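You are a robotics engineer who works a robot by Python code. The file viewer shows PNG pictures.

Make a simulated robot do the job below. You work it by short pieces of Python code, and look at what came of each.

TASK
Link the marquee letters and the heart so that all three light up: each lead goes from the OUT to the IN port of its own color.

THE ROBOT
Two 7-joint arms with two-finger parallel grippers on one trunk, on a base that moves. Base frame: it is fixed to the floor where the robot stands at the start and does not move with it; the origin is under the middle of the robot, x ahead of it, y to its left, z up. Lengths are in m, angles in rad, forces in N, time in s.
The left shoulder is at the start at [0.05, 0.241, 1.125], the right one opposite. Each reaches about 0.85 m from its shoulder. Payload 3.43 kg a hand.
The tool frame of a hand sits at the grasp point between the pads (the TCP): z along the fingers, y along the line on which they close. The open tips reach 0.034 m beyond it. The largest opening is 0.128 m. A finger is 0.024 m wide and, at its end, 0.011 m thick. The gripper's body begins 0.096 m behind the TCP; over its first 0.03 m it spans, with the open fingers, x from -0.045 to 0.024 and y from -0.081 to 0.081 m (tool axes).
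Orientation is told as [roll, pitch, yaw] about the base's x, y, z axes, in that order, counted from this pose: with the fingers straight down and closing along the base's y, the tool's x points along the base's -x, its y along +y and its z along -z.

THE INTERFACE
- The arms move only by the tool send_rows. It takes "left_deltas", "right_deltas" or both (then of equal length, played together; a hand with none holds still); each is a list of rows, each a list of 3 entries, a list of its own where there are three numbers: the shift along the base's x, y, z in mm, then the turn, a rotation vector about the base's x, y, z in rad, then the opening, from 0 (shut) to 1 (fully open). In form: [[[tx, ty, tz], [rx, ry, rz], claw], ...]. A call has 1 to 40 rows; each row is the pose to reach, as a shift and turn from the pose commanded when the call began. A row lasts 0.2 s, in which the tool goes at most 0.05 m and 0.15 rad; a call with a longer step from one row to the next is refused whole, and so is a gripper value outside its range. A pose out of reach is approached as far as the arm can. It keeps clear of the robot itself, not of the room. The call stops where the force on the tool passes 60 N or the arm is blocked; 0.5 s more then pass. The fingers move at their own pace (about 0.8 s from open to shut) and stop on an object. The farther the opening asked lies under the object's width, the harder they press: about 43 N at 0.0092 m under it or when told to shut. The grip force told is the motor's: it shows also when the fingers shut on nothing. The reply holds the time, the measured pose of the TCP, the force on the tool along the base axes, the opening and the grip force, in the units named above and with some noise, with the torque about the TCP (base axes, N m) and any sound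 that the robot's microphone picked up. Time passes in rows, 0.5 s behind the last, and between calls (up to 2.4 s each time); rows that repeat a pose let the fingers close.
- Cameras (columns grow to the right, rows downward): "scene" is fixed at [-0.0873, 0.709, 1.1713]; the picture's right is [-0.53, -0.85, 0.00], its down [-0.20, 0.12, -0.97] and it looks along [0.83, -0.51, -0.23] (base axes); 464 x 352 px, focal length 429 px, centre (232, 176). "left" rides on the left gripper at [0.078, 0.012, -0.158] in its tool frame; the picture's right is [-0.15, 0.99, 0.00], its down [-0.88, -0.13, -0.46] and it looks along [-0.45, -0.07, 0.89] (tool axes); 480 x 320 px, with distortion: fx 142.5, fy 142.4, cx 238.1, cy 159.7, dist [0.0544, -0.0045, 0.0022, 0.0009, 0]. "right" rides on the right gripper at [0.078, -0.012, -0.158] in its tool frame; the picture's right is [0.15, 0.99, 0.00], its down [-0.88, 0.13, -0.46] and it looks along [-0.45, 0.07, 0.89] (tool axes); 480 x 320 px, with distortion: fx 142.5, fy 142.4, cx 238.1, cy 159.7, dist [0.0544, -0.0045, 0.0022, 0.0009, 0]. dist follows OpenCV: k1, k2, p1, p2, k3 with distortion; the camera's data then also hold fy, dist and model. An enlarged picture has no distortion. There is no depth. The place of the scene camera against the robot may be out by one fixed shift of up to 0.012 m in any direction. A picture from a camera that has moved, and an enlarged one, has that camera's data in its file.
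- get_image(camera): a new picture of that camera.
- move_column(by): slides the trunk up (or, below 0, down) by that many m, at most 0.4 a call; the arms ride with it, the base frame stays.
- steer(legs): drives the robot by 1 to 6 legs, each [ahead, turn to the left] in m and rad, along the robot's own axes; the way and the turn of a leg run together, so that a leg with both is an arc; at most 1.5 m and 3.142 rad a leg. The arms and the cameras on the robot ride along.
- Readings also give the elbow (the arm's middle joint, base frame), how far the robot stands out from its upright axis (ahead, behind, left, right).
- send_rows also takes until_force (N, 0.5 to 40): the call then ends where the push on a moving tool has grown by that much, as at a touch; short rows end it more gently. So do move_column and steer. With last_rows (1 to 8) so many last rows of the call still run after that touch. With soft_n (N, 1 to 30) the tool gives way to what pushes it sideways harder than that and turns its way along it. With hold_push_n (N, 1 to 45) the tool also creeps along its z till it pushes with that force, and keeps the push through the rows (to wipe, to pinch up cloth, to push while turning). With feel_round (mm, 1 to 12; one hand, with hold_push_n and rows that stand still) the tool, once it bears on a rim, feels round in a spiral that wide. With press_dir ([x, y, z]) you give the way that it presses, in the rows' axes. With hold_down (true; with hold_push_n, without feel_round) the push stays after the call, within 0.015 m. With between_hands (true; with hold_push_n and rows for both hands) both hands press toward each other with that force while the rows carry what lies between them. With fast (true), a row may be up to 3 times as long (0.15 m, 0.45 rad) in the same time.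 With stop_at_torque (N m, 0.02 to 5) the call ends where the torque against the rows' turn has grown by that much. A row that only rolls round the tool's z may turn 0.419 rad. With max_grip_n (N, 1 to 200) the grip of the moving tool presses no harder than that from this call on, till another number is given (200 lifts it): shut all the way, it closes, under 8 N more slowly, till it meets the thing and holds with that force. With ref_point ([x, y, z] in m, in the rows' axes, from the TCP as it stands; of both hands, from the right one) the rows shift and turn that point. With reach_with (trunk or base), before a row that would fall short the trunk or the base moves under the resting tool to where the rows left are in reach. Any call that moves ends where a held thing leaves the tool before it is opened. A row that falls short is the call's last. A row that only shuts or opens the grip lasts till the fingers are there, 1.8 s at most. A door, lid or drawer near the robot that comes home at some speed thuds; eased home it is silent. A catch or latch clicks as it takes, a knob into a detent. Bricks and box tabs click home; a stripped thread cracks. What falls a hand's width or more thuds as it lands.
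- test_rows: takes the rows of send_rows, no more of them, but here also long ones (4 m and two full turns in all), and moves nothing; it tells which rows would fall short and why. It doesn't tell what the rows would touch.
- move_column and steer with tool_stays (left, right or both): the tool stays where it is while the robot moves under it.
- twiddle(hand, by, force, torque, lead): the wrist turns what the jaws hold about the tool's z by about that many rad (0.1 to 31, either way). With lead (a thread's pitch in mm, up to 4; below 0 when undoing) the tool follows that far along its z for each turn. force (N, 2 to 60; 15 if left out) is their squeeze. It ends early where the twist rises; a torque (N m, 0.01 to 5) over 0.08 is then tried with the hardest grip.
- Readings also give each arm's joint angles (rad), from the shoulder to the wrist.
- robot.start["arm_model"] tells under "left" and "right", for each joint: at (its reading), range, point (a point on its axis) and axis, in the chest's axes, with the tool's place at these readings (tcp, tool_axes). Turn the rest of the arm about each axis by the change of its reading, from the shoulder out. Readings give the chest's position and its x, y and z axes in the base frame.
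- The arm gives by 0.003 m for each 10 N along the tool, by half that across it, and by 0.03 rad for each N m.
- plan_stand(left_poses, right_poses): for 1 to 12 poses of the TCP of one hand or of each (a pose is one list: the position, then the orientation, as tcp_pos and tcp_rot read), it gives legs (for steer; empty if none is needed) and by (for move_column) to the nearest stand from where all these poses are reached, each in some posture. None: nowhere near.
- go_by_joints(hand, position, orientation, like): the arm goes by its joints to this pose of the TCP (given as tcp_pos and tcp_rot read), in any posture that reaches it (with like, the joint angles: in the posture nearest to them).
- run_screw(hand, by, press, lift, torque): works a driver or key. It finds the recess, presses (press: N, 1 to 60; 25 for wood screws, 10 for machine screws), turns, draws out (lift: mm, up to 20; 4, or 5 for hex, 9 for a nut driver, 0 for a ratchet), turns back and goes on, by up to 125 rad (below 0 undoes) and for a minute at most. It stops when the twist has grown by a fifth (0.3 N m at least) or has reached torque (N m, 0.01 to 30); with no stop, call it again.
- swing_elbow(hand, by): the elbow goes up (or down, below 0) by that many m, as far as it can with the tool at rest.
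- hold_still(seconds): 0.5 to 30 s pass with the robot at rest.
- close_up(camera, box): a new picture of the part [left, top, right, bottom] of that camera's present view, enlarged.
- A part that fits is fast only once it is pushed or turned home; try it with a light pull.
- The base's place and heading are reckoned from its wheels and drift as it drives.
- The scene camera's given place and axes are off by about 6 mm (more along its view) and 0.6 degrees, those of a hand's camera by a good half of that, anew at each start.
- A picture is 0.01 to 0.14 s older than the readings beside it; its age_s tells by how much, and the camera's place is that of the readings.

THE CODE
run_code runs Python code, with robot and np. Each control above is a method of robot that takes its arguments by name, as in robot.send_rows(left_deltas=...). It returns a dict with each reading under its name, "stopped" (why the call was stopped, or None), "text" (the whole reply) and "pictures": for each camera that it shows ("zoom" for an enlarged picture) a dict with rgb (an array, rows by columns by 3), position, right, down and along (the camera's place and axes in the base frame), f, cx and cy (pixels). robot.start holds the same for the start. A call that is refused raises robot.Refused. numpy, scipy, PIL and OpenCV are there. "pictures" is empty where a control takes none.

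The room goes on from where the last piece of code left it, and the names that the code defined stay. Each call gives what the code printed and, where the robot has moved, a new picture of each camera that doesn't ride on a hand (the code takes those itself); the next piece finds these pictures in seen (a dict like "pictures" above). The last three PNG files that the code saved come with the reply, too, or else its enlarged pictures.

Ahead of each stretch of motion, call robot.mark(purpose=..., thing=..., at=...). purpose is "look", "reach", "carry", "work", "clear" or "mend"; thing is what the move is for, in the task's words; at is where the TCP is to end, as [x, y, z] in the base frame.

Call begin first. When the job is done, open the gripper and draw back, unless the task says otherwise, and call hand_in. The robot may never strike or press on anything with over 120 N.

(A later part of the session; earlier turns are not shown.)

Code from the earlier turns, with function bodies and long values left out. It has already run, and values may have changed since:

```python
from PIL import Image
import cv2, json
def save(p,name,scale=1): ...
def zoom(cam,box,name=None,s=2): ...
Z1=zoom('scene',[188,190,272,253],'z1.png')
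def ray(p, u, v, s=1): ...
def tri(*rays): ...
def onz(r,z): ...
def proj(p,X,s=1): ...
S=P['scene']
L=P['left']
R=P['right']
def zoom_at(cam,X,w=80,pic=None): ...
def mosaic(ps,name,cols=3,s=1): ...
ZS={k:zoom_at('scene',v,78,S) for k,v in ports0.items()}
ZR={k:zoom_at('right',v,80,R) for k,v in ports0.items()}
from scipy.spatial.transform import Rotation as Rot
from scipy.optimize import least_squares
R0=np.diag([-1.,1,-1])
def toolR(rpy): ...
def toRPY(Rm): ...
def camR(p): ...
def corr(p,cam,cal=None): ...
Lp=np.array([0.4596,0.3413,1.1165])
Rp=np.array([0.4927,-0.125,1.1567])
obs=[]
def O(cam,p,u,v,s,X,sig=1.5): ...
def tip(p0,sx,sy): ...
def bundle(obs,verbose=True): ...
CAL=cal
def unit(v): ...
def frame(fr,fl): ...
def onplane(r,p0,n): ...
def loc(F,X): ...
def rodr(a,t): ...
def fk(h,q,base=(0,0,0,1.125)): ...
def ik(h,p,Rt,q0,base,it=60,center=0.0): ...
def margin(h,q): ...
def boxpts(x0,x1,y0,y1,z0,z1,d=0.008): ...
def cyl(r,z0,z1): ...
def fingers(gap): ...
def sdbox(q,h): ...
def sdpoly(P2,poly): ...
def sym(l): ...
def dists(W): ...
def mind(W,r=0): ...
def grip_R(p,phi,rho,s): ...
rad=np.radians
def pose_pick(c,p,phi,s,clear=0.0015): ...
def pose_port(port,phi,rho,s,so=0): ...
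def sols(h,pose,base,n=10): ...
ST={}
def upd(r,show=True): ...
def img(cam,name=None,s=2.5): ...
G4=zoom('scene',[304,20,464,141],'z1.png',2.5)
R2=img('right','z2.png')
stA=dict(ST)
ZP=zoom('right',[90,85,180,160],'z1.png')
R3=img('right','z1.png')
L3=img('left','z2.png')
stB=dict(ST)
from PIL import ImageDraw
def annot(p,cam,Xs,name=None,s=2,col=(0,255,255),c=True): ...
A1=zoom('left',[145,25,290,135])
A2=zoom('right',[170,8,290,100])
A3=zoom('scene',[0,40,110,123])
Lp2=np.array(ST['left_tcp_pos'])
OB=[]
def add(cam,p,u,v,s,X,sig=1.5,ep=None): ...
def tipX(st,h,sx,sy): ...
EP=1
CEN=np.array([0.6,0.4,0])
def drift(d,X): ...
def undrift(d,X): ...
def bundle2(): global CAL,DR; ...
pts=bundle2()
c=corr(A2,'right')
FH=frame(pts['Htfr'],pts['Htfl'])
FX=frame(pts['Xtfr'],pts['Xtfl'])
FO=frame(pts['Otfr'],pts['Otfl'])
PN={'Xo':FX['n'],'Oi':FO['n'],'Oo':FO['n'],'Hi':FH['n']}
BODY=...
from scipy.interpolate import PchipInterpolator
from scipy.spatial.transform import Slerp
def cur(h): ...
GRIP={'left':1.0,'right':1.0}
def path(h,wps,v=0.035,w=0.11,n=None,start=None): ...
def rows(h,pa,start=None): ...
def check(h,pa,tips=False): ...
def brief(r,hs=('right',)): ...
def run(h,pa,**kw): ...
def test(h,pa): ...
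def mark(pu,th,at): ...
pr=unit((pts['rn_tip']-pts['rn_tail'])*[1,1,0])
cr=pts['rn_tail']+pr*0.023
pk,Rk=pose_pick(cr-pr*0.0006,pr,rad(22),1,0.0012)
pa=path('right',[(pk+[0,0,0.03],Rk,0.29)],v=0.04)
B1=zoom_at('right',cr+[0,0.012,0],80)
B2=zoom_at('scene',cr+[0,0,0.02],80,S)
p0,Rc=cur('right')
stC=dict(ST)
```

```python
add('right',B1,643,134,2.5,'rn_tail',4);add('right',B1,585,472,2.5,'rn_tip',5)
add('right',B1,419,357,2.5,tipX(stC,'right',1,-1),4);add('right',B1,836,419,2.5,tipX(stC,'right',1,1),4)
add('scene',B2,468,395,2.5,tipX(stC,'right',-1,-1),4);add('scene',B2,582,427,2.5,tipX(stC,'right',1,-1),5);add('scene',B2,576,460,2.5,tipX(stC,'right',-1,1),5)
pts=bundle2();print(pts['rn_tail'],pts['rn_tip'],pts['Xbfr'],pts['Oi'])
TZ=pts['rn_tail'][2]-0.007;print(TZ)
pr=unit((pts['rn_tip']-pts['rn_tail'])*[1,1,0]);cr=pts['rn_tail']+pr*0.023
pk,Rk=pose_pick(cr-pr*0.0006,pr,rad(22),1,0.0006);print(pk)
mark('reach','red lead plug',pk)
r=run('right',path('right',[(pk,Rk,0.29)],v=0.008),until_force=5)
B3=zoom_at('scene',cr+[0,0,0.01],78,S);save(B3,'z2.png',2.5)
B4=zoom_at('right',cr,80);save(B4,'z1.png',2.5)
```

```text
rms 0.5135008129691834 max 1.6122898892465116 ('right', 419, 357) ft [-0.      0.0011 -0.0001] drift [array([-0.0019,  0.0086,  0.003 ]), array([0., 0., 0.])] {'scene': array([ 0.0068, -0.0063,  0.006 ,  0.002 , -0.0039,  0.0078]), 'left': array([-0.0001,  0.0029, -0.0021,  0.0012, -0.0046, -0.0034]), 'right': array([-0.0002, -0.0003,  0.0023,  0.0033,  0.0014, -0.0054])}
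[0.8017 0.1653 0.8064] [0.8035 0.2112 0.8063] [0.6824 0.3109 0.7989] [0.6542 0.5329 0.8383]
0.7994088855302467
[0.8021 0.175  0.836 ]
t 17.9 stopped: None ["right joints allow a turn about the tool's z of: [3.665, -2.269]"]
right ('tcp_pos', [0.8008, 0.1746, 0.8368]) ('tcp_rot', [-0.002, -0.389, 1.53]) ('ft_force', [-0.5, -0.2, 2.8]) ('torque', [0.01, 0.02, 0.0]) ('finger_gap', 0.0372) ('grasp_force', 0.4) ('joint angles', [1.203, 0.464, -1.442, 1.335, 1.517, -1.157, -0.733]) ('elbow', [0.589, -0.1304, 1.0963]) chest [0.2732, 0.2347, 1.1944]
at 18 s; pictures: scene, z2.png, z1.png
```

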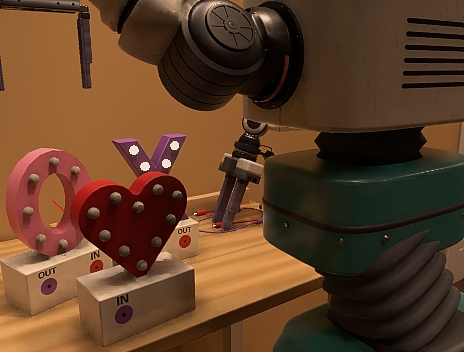

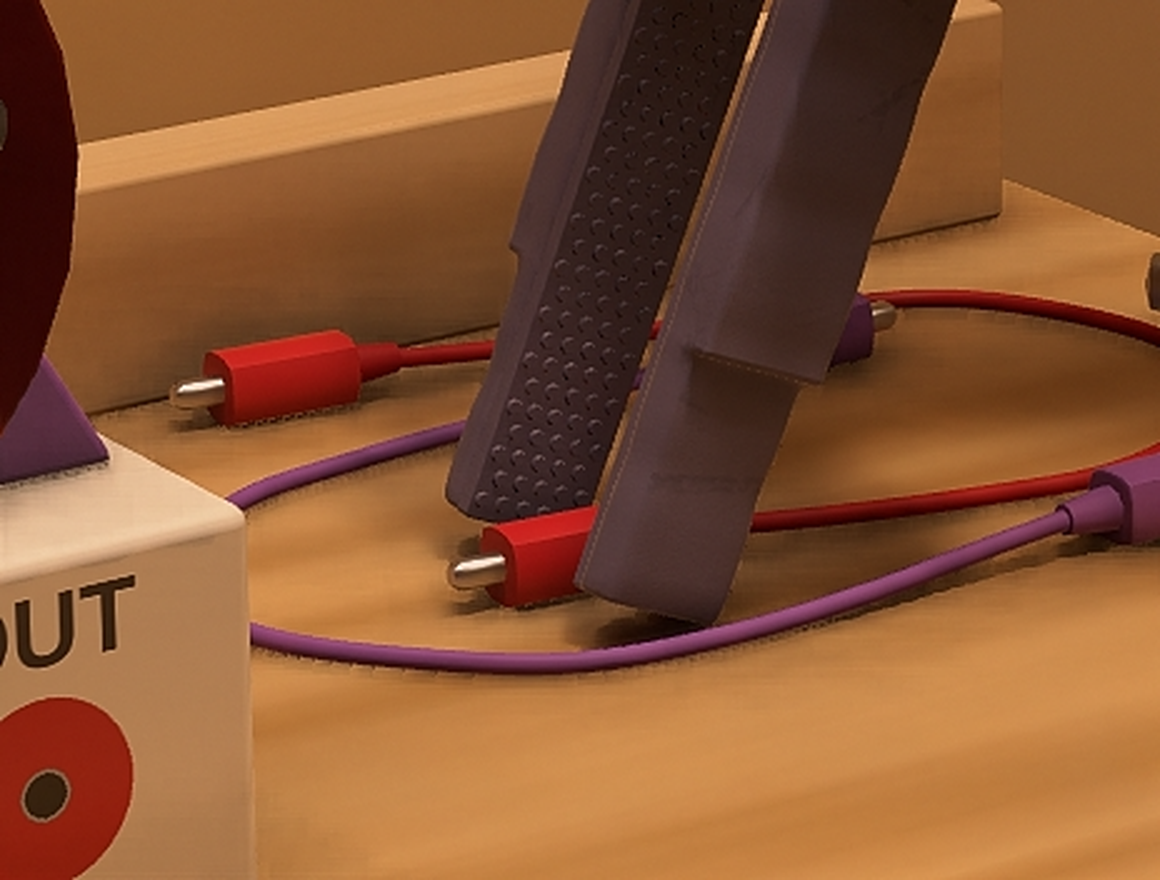

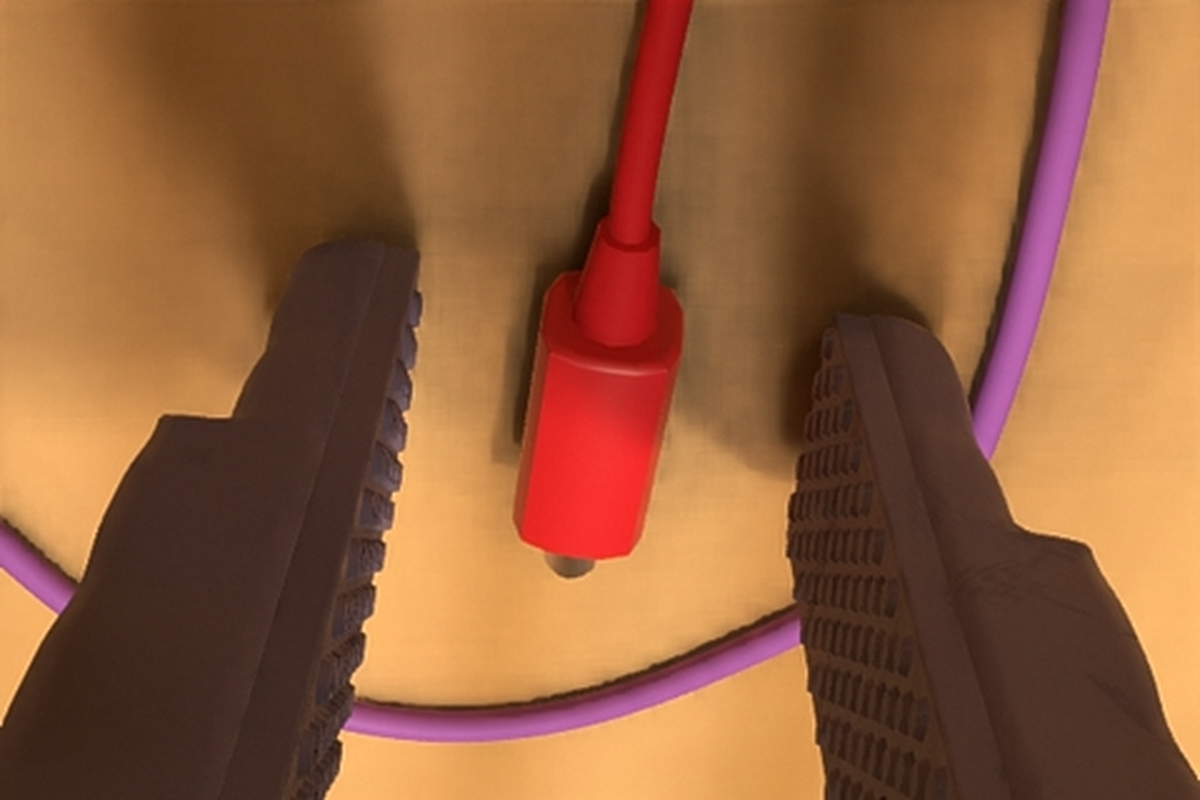

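```python
TZ=0.8003
def grip(h,g,shift=(0,0,0),n=1,**kw):
    r=upd(robot.send_rows(**{h+'_deltas':[[list(map(float,shift)),[0,0,0],float(g)]]*n},**kw),False);GRIP[h]=g;brief(r,(h,));return r
grip('right',0,(0.5,0,0.5),3)
C1=zoom('right',[198,116,278,169],'z1.png',2.5);stD=dict(ST)
C2=zoom_at('scene',cr+[0,0,0.01],78,S);save(C2,'z2.png',2.5)
Rl=grip_R(pr,rad(30),rad(-15),1)
pa=path('right',[([.803,.16,.90],Rk,0),([.825,.12,1.0],grip_R(pr,rad(25),rad(-5),1),0),([.87,.12,1.10],grip_R(pr,rad(28),rad(-12),1),0),([.865,.17,1.25],Rl,0)],v=0.028)
check('right',pa);test('right',pa)
```

```text
t 19.1 stopped: None ["right joints allow a turn about the tool's z of: [3.665, -2.269]"]
right ('tcp_pos', [0.8014, 0.1752, 0.8353]) ('tcp_rot', [-0.002, -0.389, 1.53]) ('ft_force', [-0.4, -0.5, -0.1]) ('torque', [-0.02, 0.05, 0.05]) ('finger_gap', 0.0113) ('grasp_force', 42.8) ('joint angles', [1.203, 0.461, -1.44, 1.333, 1.517, -1.157, -0.731]) ('elbow', [0.5898, -0.1293, 1.0921]) chest [0.2733, 0.2347, 1.1943]
right rows 18 min clearance (0.0447, 'T') at row 0 end (0.2602, 'Xs')
every row is in reach
at 19 s; pictures: scene, z1.png, z2.png
```

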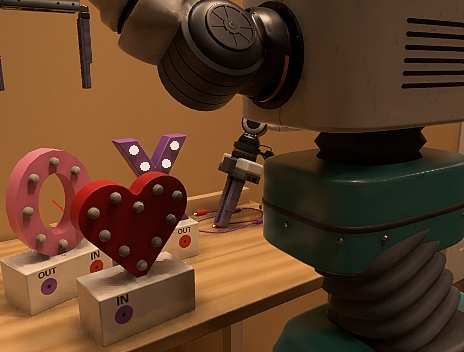

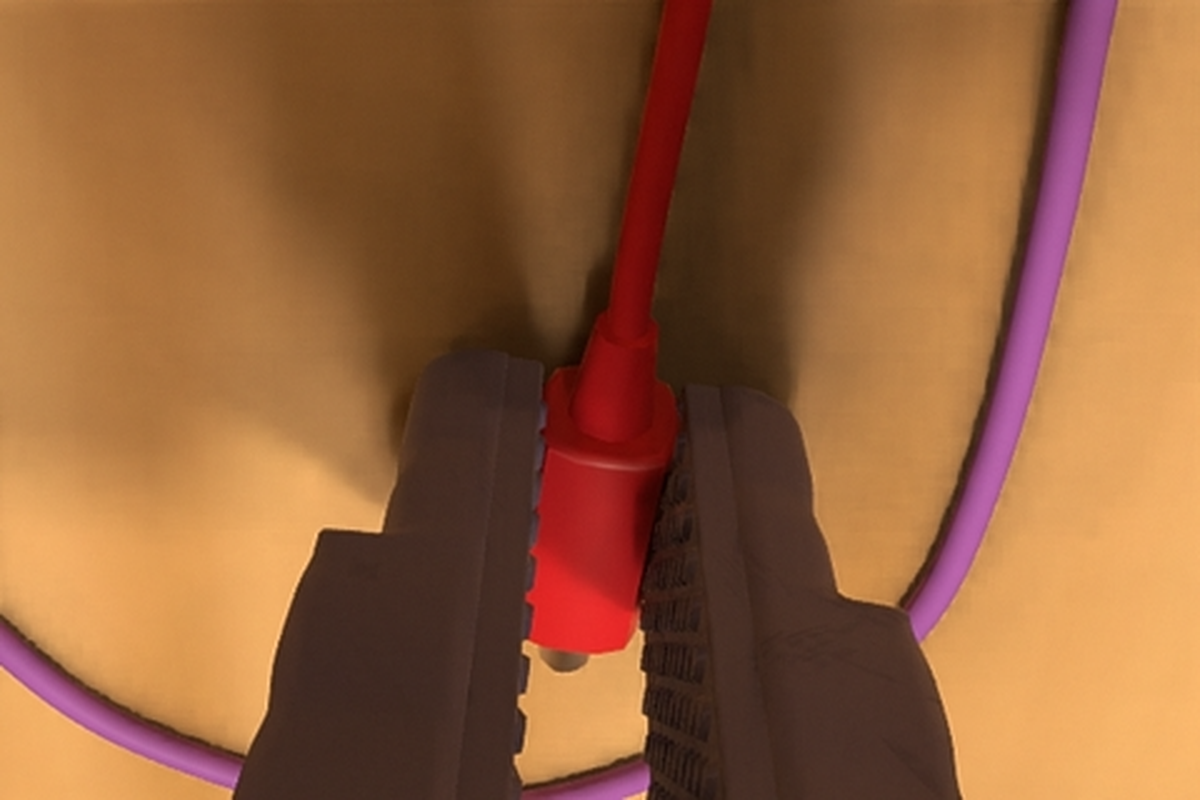

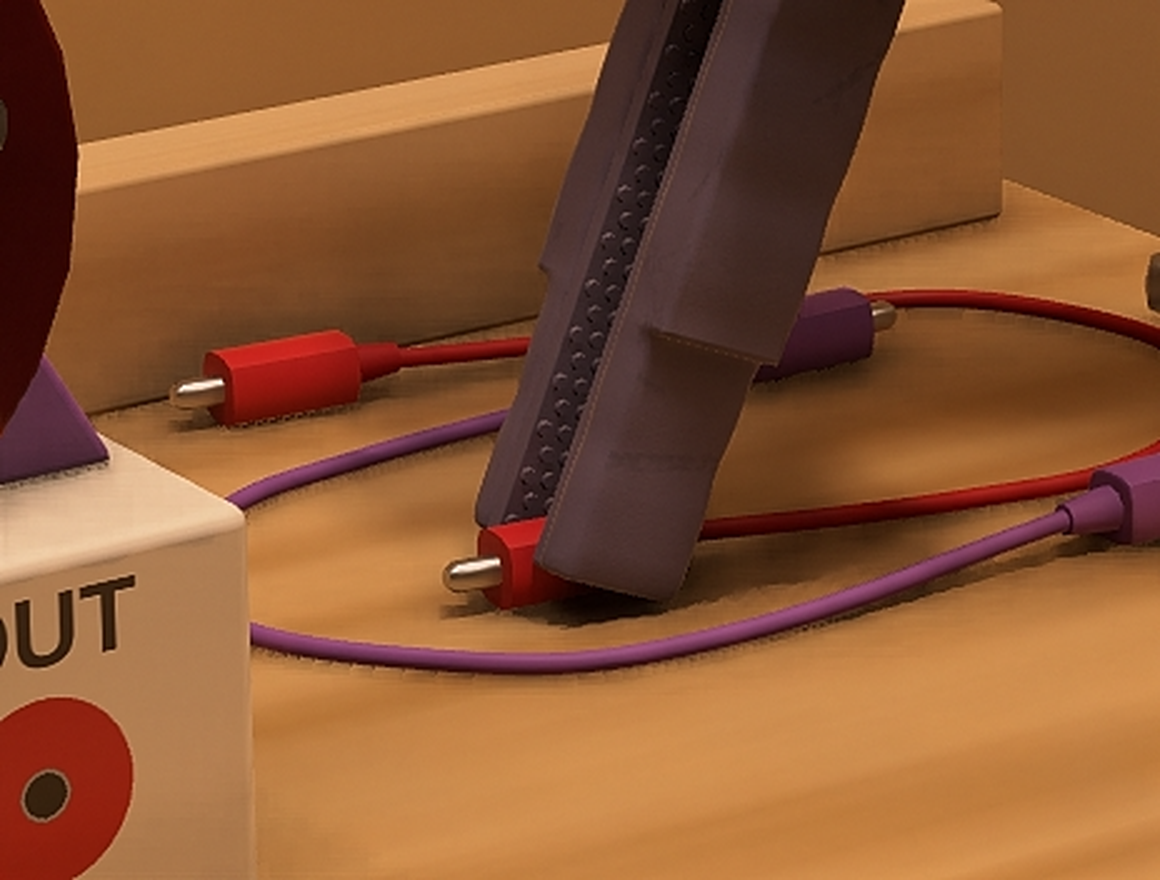

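```python
mark('carry','red lead',pa[-1][0])
run('right',pa)
img('right','z1.png',2);zoom('scene',[130,50,370,252],'z2.png',2);zoom('left',[0,100,210,280],'z3.png',2);
```

```text
t 23.1 stopped: None ["right joints allow a turn about the tool's z of: [3.84, -2.094]"]
right ('tcp_pos', [0.8655, 0.1684, 1.2498]) ('tcp_rot', [-0.299, -0.504, 1.679]) ('ft_force', [0.2, -0.2, -0.4]) ('torque', [0.0, 0.01, 0.01]) ('finger_gap', 0.0113) ('grasp_force', 42.9) ('joint angles', [1.848, 0.354, -1.148, 1.033, 1.749, -1.602, -0.815]) ('elbow', [0.6028, -0.0976, 1.2844]) chest [0.2724, 0.2333, 1.1943]
at 24 s; pictures: scene, z1.png, z2.png, z3.png
```

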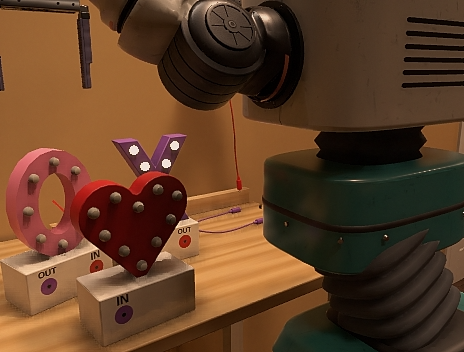

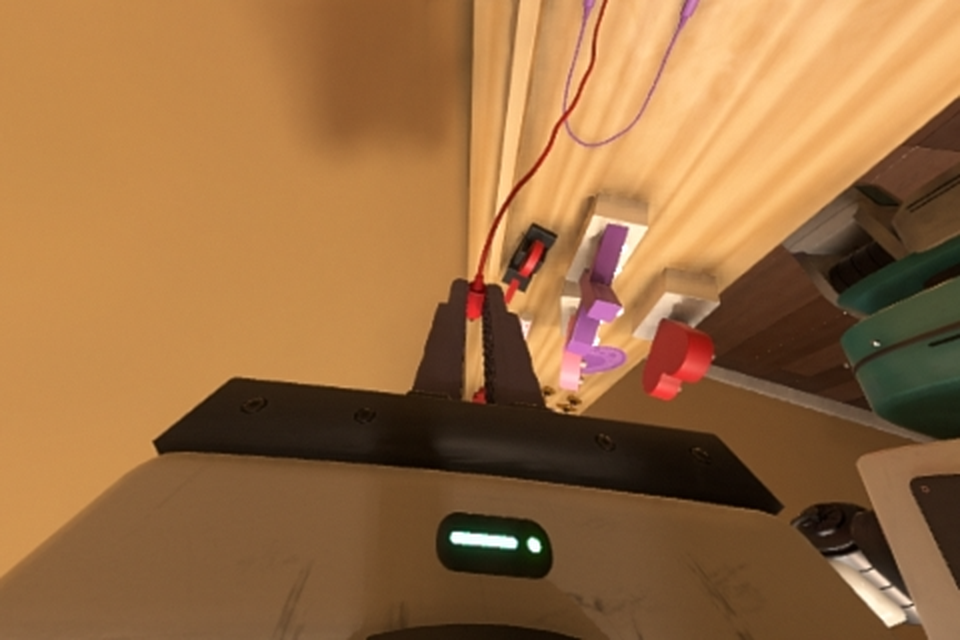

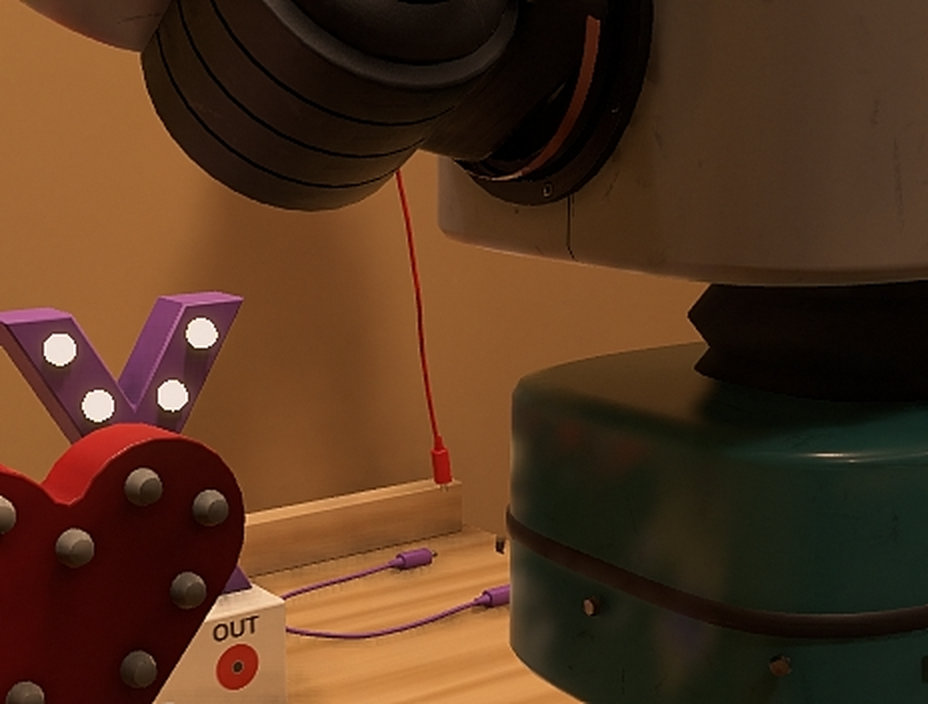

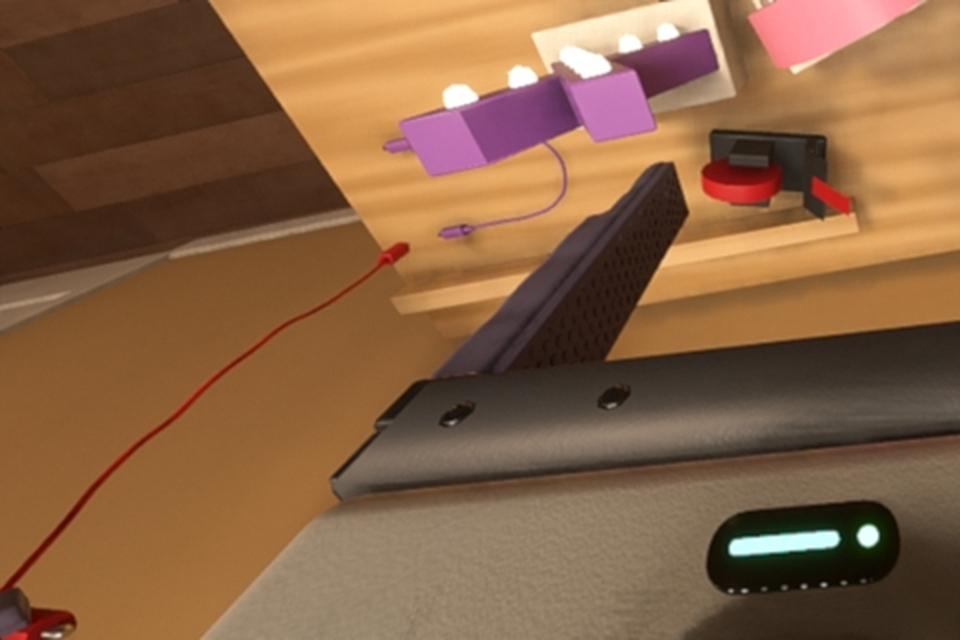

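```python
pD=np.array([0.8014,0.175,0.8363]);RD=toolR(stD['right_tcp_rot'])
# plug in the tool frame from the hand camera (plane y=0) and from the scene
def to_tool(p,cam,st):
    q=corr(p,cam);p0=np.array(st[cam+'_tcp_pos']);Rm=toolR(st[cam+'_tcp_rot']);o=dict(q)
    o['position']=Rm.T@(q['position']-p0)
    for k in('right','down','along'):o[k]=Rm.T@q[k]
    return o
print('cam in tool',to_tool(C1,'right',stD)['position'],to_tool(B1,'right',stC)['position'])
tipw=onplane(ray(corr(C2,'scene'),445,576,2.5),pD,RD[:,1]);print('tip by scene',tipw,RD.T@(tipw-pD))
tw=onz(ray(corr(C1,'right'),563,665,2.5),0.8055);tl=onz(ray(corr(C1,'right'),629,325,2.5),0.8055);p0=np.array(stD['right_tcp_pos']);print(RD.T@(tw-p0),RD.T@(tl-p0))
AX=np.array([-np.cos(.389),0,np.sin(.389)]);TIP=np.array([-0.0222,0,0.0408])
def port_pose(port,rho,so,AX,TIP,dz=0,da=0):
    phi=np.arctan2(AX[2],abs(AX[0]));s=1 if AX[0]<0 else -1
    Rt=grip_R(PN[port],phi,rho,s);n=PN[port];a=np.array([-n[1],n[0],0])
    return pts[port]-n*so+a*da+[0,0,dz]-Rt@TIP,Rt
for rho in(45,48,51,54,57,60,63):
    o=[]
    for so in(-0.0095,0.005):
        p,Rt=port_pose('Oi',rad(rho),so,AX,TIP);F=fingers(0.022 if so<0 else .012);d=dists(np.r_[BODY,F[F[:,2]<0]]@Rt.T+p)
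        o.append({k:int(v.min()*1000) for k,v in d.items() if v.min()<0.025})
    print(rho,o)
```

```text
cam in tool [ 0.0762 -0.0113 -0.1584] [ 0.079  -0.0114 -0.1576]
tip by scene [0.803  0.2122 0.8067] [-0.0232  0.      0.0415]
[-0.026  -0.0001  0.0429] [ 0.0175 -0.0001  0.025 ]
45 [{'Hs': 6, 'Ob': 19, 'Xb': 19, 'Xs': 21, 'sw': 23}, {'Hs': 9}]
48 [{'Hs': 13, 'Ob': 19, 'Xb': 16, 'Xs': 20, 'sw': 21}, {'Hs': 11}]
51 [{'Hs': 20, 'Ob': 19, 'Xb': 15, 'Xs': 19, 'sw': 18}, {'Hs': 12}]
54 [{'Ob': 19, 'Xb': 15, 'Xs': 18, 'sw': 15}, {'Hs': 16}]
57 [{'Ob': 19, 'Xb': 15, 'Xs': 17, 'sw': 12}, {'Hs': 19}]
60 [{'Ob': 19, 'Xb': 14, 'Xs': 16, 'sw': 11}, {'Hs': 23, 'Xb': 23, 'sw': 24}]
63 [{'Ob': 19, 'Xb': 11, 'Xs': 16, 'sw': 10}, {'Xb': 18, 'sw': 23}]
at 24 s; pictures: none, as the robot has not moved
```

```python
prev=None
for i in range(5):
    r=robot.close_up(camera='left',box=[180,60,260,113]);p=r['pictures']['zoom'];g=cv2.cvtColor(np.asarray(p['rgb']).astype(np.uint8),cv2.COLOR_RGB2GRAY).astype(np.float32)
    if prev is None: prev=g;print(r.keys(),r['text'])
    print(p['position'],p['along'],r.get('left_tcp_pos'),r.get('time'),cv2.phaseCorrelate(prev,g)[0])
TIP=np.array([-0.0235,0,0.0415])
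pO,RO=port_pose('Oi',rad(54),0.006,AX,TIP);print(pO)
p0,Rc=cur('right');sl=Slerp([0,1],Rot.from_matrix([Rc,RO]))
def byplug(c,Rm): return np.array(c)-Rm@[0,0,.032]
wp=[(byplug(c,sl(t).as_matrix()),sl(t).as_matrix(),0) for c,t in[([.69,.16,1.195],.4),([.66,.20,1.11],.6),([.63,.30,.97],.9)]]+[(pO+[0,-0.13,0.03],RO,0),(pO+[0,-0.075,0.012],RO,0)]
pa=path('right',wp,v=0.028);print(check('right',pa));test('right',pa)
print(check('right',path('right',[(pO,RO,0)],v=0.01,start=pa[-1][:2])))
```

```text
dict_keys(['stopped', 'text', '6.07 times; it has an f, cx and cy of its own', 'pictures']) 6.07 times; it has an f, cx and cy of its own
[0.6568 0.5856 1.3429] [ 0.4508 -0.0671 -0.8901] None None (0.0, 0.0)
[0.6568 0.5856 1.3429] [ 0.4508 -0.0671 -0.8901] None None (0.034139780480444415, -0.035458166049465945)
[0.6568 0.5856 1.3429] [ 0.4508 -0.0671 -0.8901] None None (0.01342005039893479, 0.02833050113002855)
[0.6568 0.5856 1.3429] [ 0.4508 -0.0671 -0.8901] None None (0.005457840754814924, 0.0220160435032426)
[0.6568 0.5856 1.3429] [ 0.4508 -0.0671 -0.8901] None None (0.03138121188135301, 0.020957324199741834)
[0.6211 0.4959 0.8557]
right rows 26 min clearance (0.0269, 'Hb') at row 25 end (0.0269, 'Hb')
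[(0.2594, 'Xs'), (0.2569, 'Xs'), (0.2554, 'Xs'), (0.2551, 'Xs'), (0.2532, 'Xs'), (0.25, 'Xs'), (0.2467, 'Xs'), (0.2422, 'Xs'), (0.2257, 'Xs'), (0.1999, 'Xs'), (0.1735, 'Xs'), (0.1523, 'Xs'), (0.1327, 'Xs'), (0.1148, 'Xs'), (0.0997, 'Xs'), (0.0889, 'Xs'), (0.0807, 'Xs'), (0.0734, 'Xs'), (0.0671, 'Xs'), (0.0615, 'Xs'), (0.0539, 'Xb'), (0.0454, 'Xb'), (0.0431, 'Xb'), (0.0417, 'Xb'), (0.0301, 'Hb'), (0.0269, 'Hb')]
every row is in reach
right rows 10 min clearance (0.0138, 'Hs') at row 9 end (0.0138, 'Hs')
[(0.0265, 'Hb'), (0.0264, 'Hb'), (0.0257, 'sw'), (0.0244, 'Hs'), (0.0201, 'Hs'), (0.0184, 'Hs'), (0.0168, 'Hs'), (0.0155, 'Hs'), (0.0144, 'Hs'), (0.0138, 'Hs')]
at 27 s; pictures: scene, 075_zoom.png, 076_zoom.png, 077_zoom.png
```

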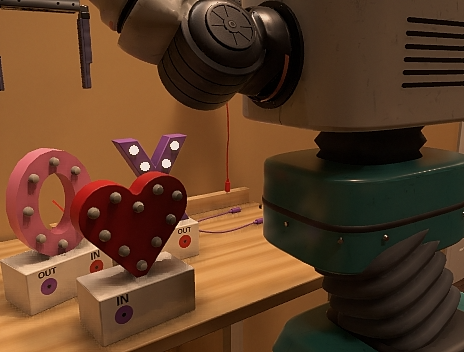

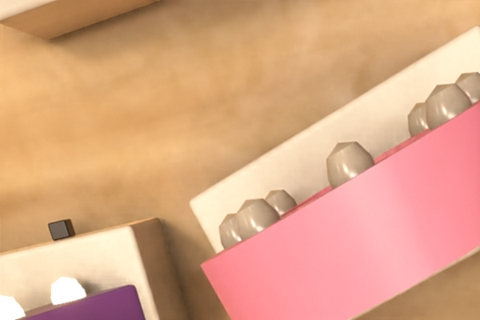

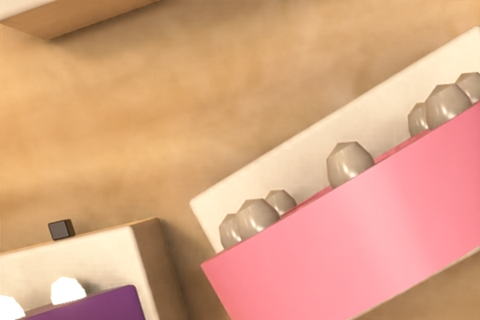

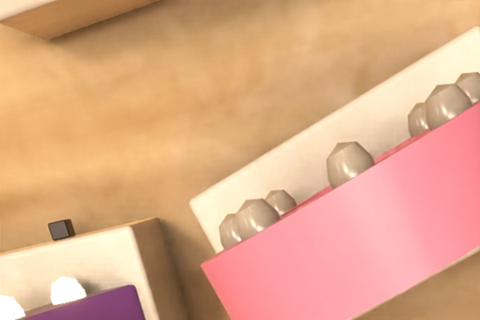

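```python
mark('carry','red lead to the IN port of the O',pO)
run('right',pa)
stE=dict(ST)
D1=zoom_at('right',pts['Oi']+[-0.01,-0.03,0],110);annot(D1,'right',[pts['Oi'],pts['Oo'],pts['Otfr'],pts['Xtfl']],'z1.png',2.5)
D2=zoom('left',[20,10,280,160],'z2.png',3)
D3=zoom('scene',[60,170,280,337],'z3.png',2.5)
```

```text
t 32.6 stopped: None ["right joints allow a turn about the tool's z of: [2.269, -6.283]"]
right ('tcp_pos', [0.6219, 0.4213, 0.8686]) ('tcp_rot', [0.978, -0.227, 0.02]) ('ft_force', [1.0, -0.5, 0.1]) ('torque', [0.0, -0.05, -0.02]) ('finger_gap', 0.0113) ('grasp_force', 43.3) ('joint angles', [0.88, 0.274, -1.504, 1.805, 0.813, -0.602, 1.398]) ('elbow', [0.5568, -0.0701, 1.0027]) chest [0.2724, 0.2334, 1.1942]
at 33 s; pictures: scene, z1.png, z2.png, z3.png
```

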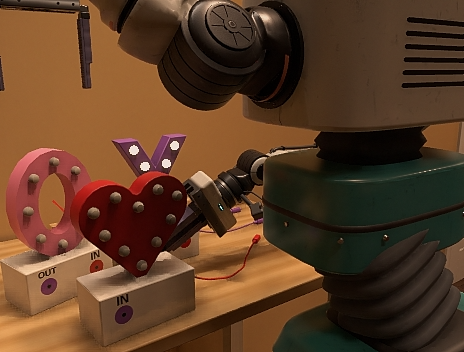

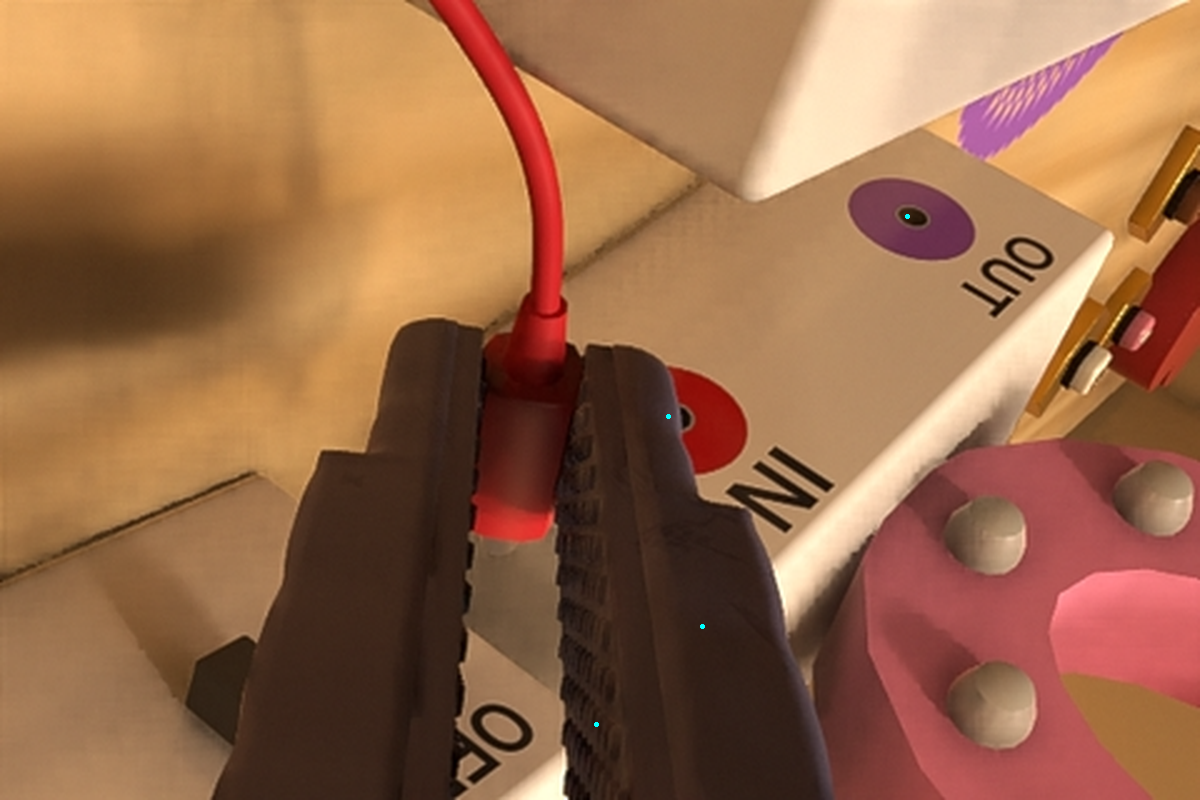

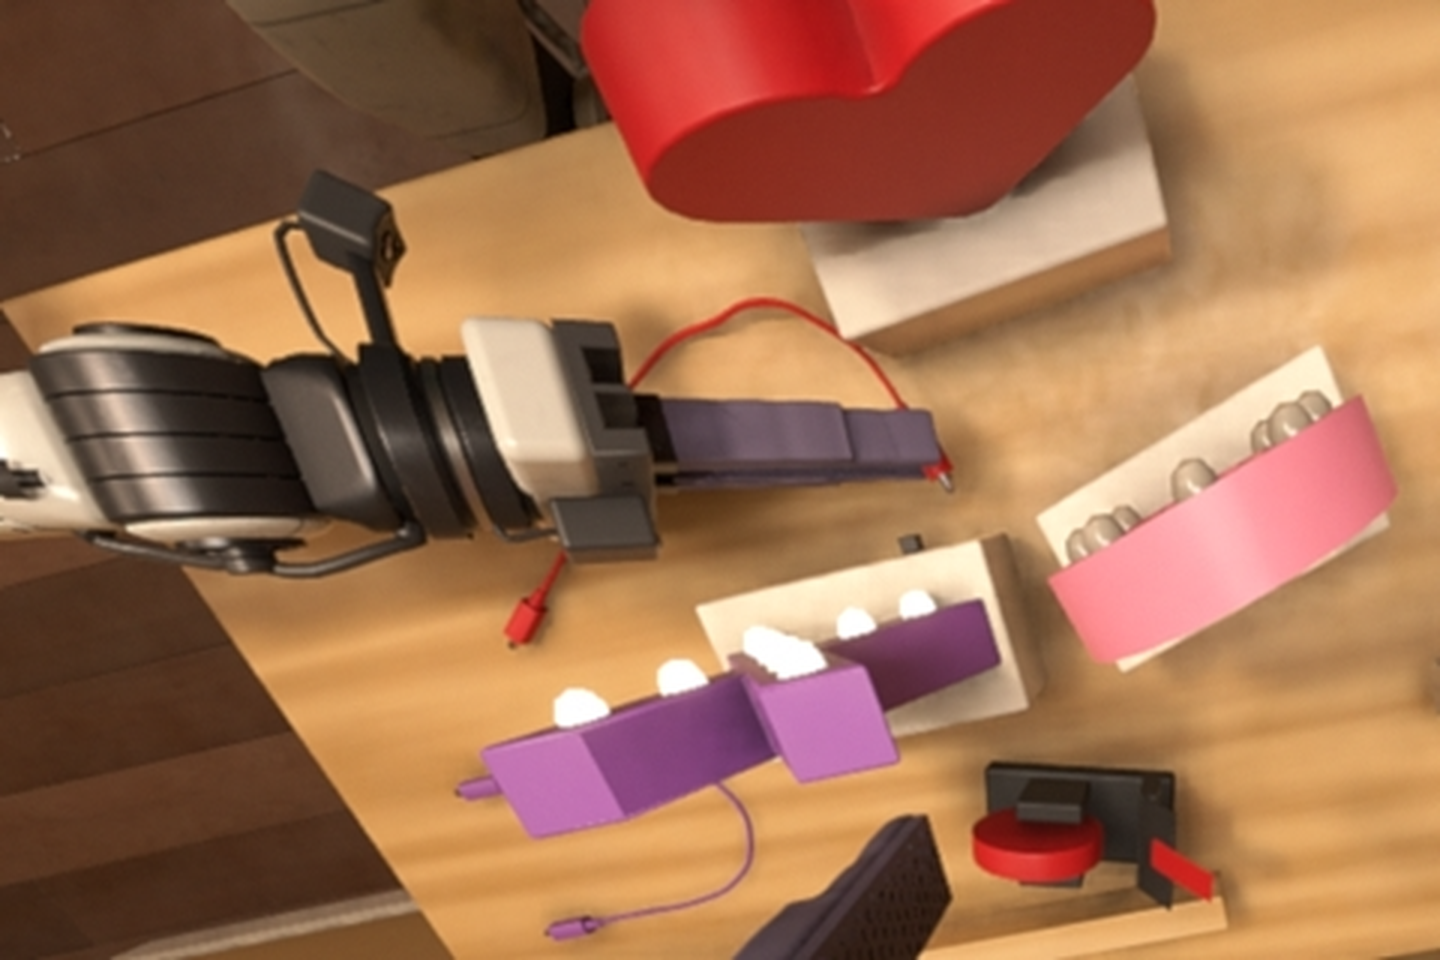

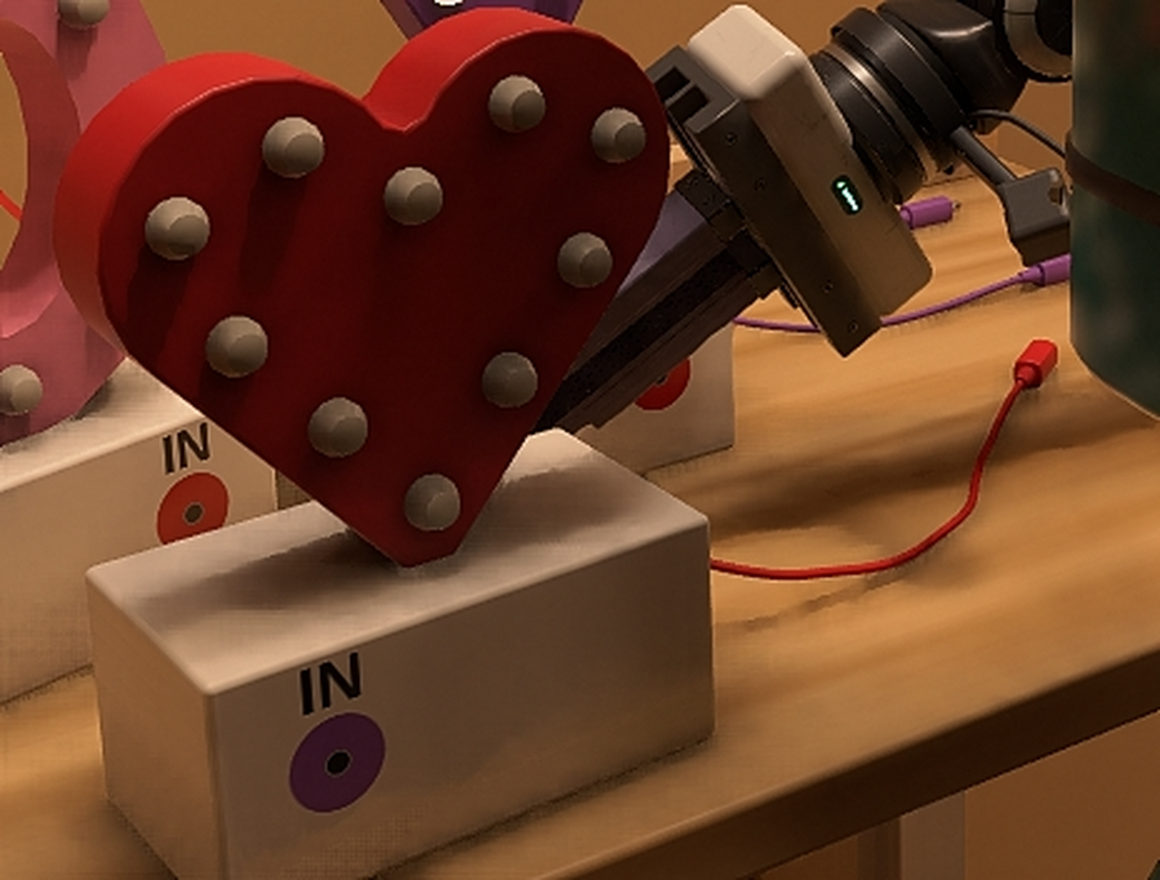

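```python
BODY=np.r_[boxpts(-.024,.024,-.065,.065,-.147,-.096),boxpts(-.045,-.024,-.018,.018,-.147,-.096),boxpts(.03,.11,-.03,.03,-.205,-.153),cyl(.036,-.17,-.147),cyl(.047,-.28,-.17),boxpts(-.06,-.04,-.02,.02,-.28,-.18)]
add('right',D1,913,216,2.5,'Oo',2.5);add('right',D1,1114,234,2.5,'Otfl',4);add('right',D1,750,203,2.5,'Htbr',8)
pts=bundle2();print(pts['Oi'],pts['Oo'])
# mount from samples
MOUNT={}
for h,sm in dict(right=[(R,robot.start),(R2,stA),(R3,stB),(B1,stC),(C1,stD),(D1,stE)],left=[(L,robot.start),(L3,stB),(D2,stE)]).items():
    T=[toolR(s_[h+'_tcp_rot']).T@(p['position']-np.array(s_[h+'_tcp_pos'])) for p,s_ in sm];Q=Rot.from_matrix([toolR(s_[h+'_tcp_rot']).T@camR(p) for p,s_ in sm])
    print(h,np.array(T),(Q*Q.mean().inv()).magnitude());MOUNT[h]=(np.mean(T,0),Q.mean().as_matrix())
def pose_from(p,h):
    Rm=camR(p)@MOUNT[h][1].T;return p['position']-Rm@MOUNT[h][0],Rm
def cur(h): return pose_from(robot.get_image(camera=h)['pictures'][h],h)
print(cur('right')[0])
pO,RO=port_pose('Oi',rad(54),0.006,AX,TIP)
pa=path('right',[(pO,RO,0)],v=0.008);check('right',pa)
run('right',pa,until_force=6)
stF=dict(ST);pF=cur('right');print(pF[0],pO,'tip',pF[0]+pF[1]@TIP)
def views(port,h,TIP,other=None):
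    pc,Rc=cur(h);t=pc+Rc@TIP;n=PN[port];a=np.array([-n[1],n[0],0]);d=t-pts[port];print('tip-port n,a,z mm',np.round(1000*np.array([d@n,d@a,d[2]]),1))
    V={}
    for i,c in enumerate([h,'scene']+([other] if other else [])):
        V[c]=zoom_at(c,pts[port]-n*0.01,80 if c!='scene' else 78);annot(V[c],c,[pts[port],t],'z%d.png'%(i+1),2.5)
    return V
V=views('Oi','right',TIP,'left')
```

```text
rms 0.5230438601392158 max 1.609371536278573 ('right', 419, 357) ft [ 0.      0.0011 -0.0003] drift [array([-0.0022,  0.0084,  0.0036]), array([0., 0., 0.])] {'scene': array([ 0.0057, -0.007 ,  0.0065,  0.0016, -0.0027,  0.0081]), 'left': array([-0.0002,  0.0032, -0.0026,  0.0023, -0.004 , -0.0035]), 'right': array([-0.0005, -0.0002,  0.0019,  0.0035,  0.0025, -0.0059])}
[0.6537 0.533  0.8392] [0.6238 0.6181 0.8391]
right [[ 0.0778 -0.0115 -0.1573]
 [ 0.0769 -0.0113 -0.1568]
 [ 0.0783 -0.0093 -0.1591]
 [ 0.0798 -0.0113 -0.1597]
 [ 0.0769 -0.0112 -0.1605]
 [ 0.0788 -0.0105 -0.158 ]] [0.0015 0.0019 0.0011 0.0021 0.0014 0.0021]
left [[ 0.0782  0.0107 -0.1574]
 [ 0.0782  0.0113 -0.156 ]
 [ 0.076   0.0126 -0.1564]] [0.0014 0.0016 0.0017]
[0.6213 0.4217 0.8681]
right rows 12 min clearance (0.0133, 'Hs') at row 11 end (0.0133, 'Hs')
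t 36.1 stopped: None ["right joints allow a turn about the tool's z of: [1.745, -4.189]"]
right ('tcp_pos', [0.6203, 0.4958, 0.8561]) ('tcp_rot', [0.978, -0.225, 0.02]) ('ft_force', [0.1, -0.4, 0.2]) ('torque', [-0.03, -0.01, 0.05]) ('finger_gap', 0.0113) ('grasp_force', 42.8) ('joint angles', [0.846, 0.03, -1.501, 1.559, 0.773, -0.604, 1.389]) ('elbow', [0.5536, 0.0017, 0.9922]) chest [0.2723, 0.2335, 1.1942]
[0.6215 0.4959 0.8555] [0.6206 0.4961 0.8565] tip [0.649  0.5308 0.8381]
tip-port n,a,z mm [-5.2 -0.5 -1.1]
at 36 s; pictures: scene, z1.png, z2.png, z3.png
```

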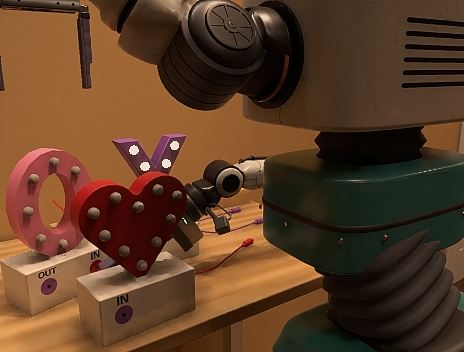

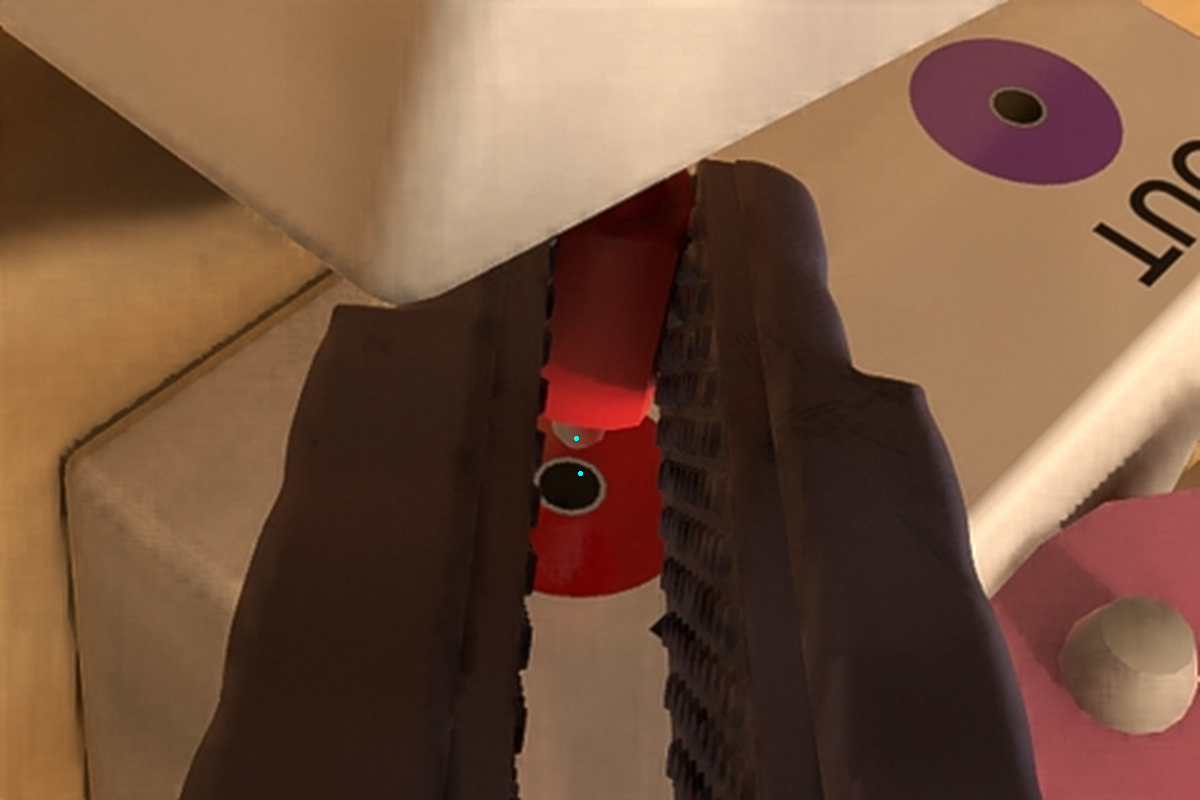

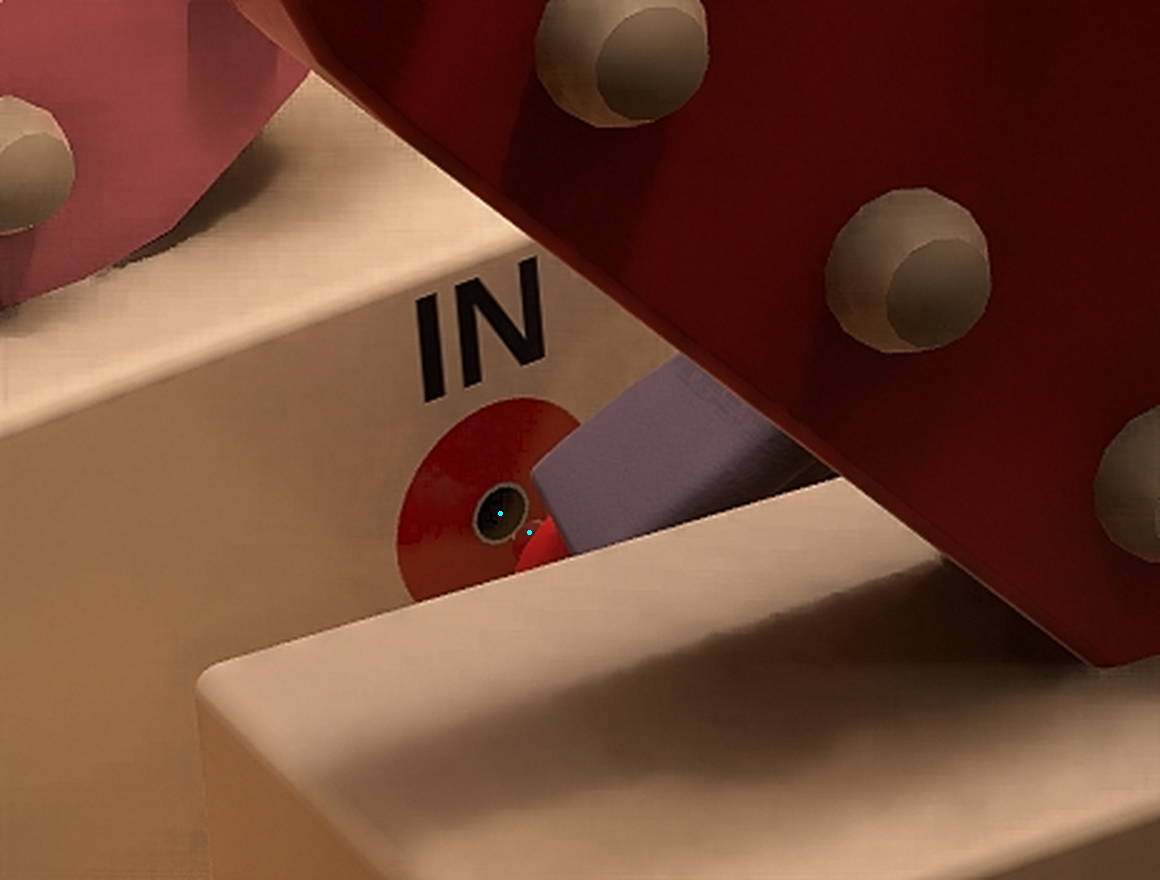

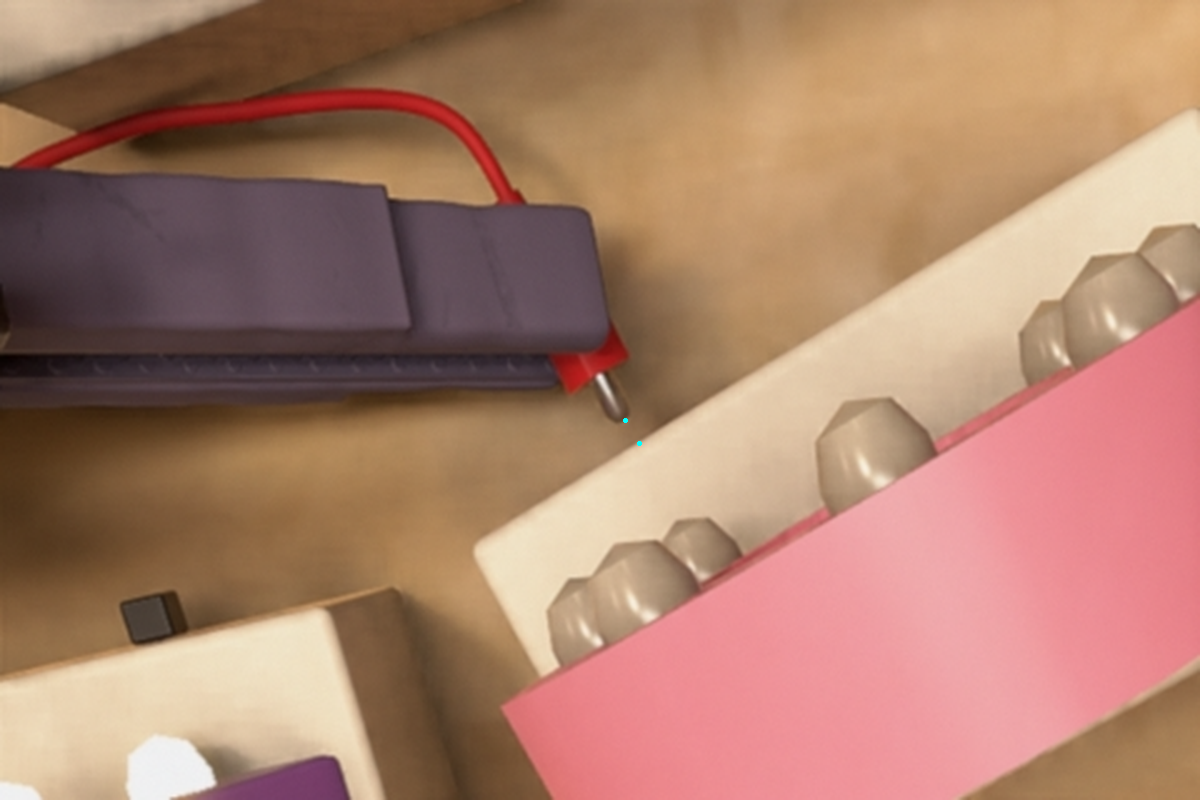

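```python
def offset(port,items):
    n=PN[port];a=np.array([-n[1],n[0],0]);B=np.array([n,a,[0,0,1]]);J=[];y=[]
    for cam,p,pin,hole,sig in items:
        q=corr(p,cam);X=pts[port]-n*0.004
        Jc=np.array([proj(q,X+b*.0005,2.5)-proj(q,X-b*.0005,2.5) for b in B]).T
        J.append(Jc/sig);y.append((np.array(pin,float)-hole)/sig)
    J=np.concatenate(J);y=np.concatenate(y);x=np.linalg.lstsq(J,y,rcond=None)[0]
    print('ball centre - hole (n,a,z) mm',x,'res',J@x-y,'sd',np.sqrt(np.diag(np.linalg.inv(J.T@J))));return x
x=offset('Oi',[('right',V['right'],(578,421),(570,486),2),('scene',V['scene'],(532.5,539),(501,513),2)])
x=offset('Oi',[('right',V['right'],(578,421),(570,486),2),('scene',V['scene'],(532.5,539),(501,513),2),('left',V['left'],(615,409),(640,443),4)])
```

```text
ball centre - hole (n,a,z) mm [-8.2908  1.1597 -1.035 ] res [1.0013 1.3823 0.6229 1.87  ] sd [0.2744 0.182  0.1892]
ball centre - hole (n,a,z) mm [-8.2568  1.0424 -1.0371] res [ 0.6133  1.7808  0.9598  1.671   2.3939 -1.9642] sd [0.2572 0.1777 0.1865]
at 36 s; pictures: none, as the robot has not moved
```

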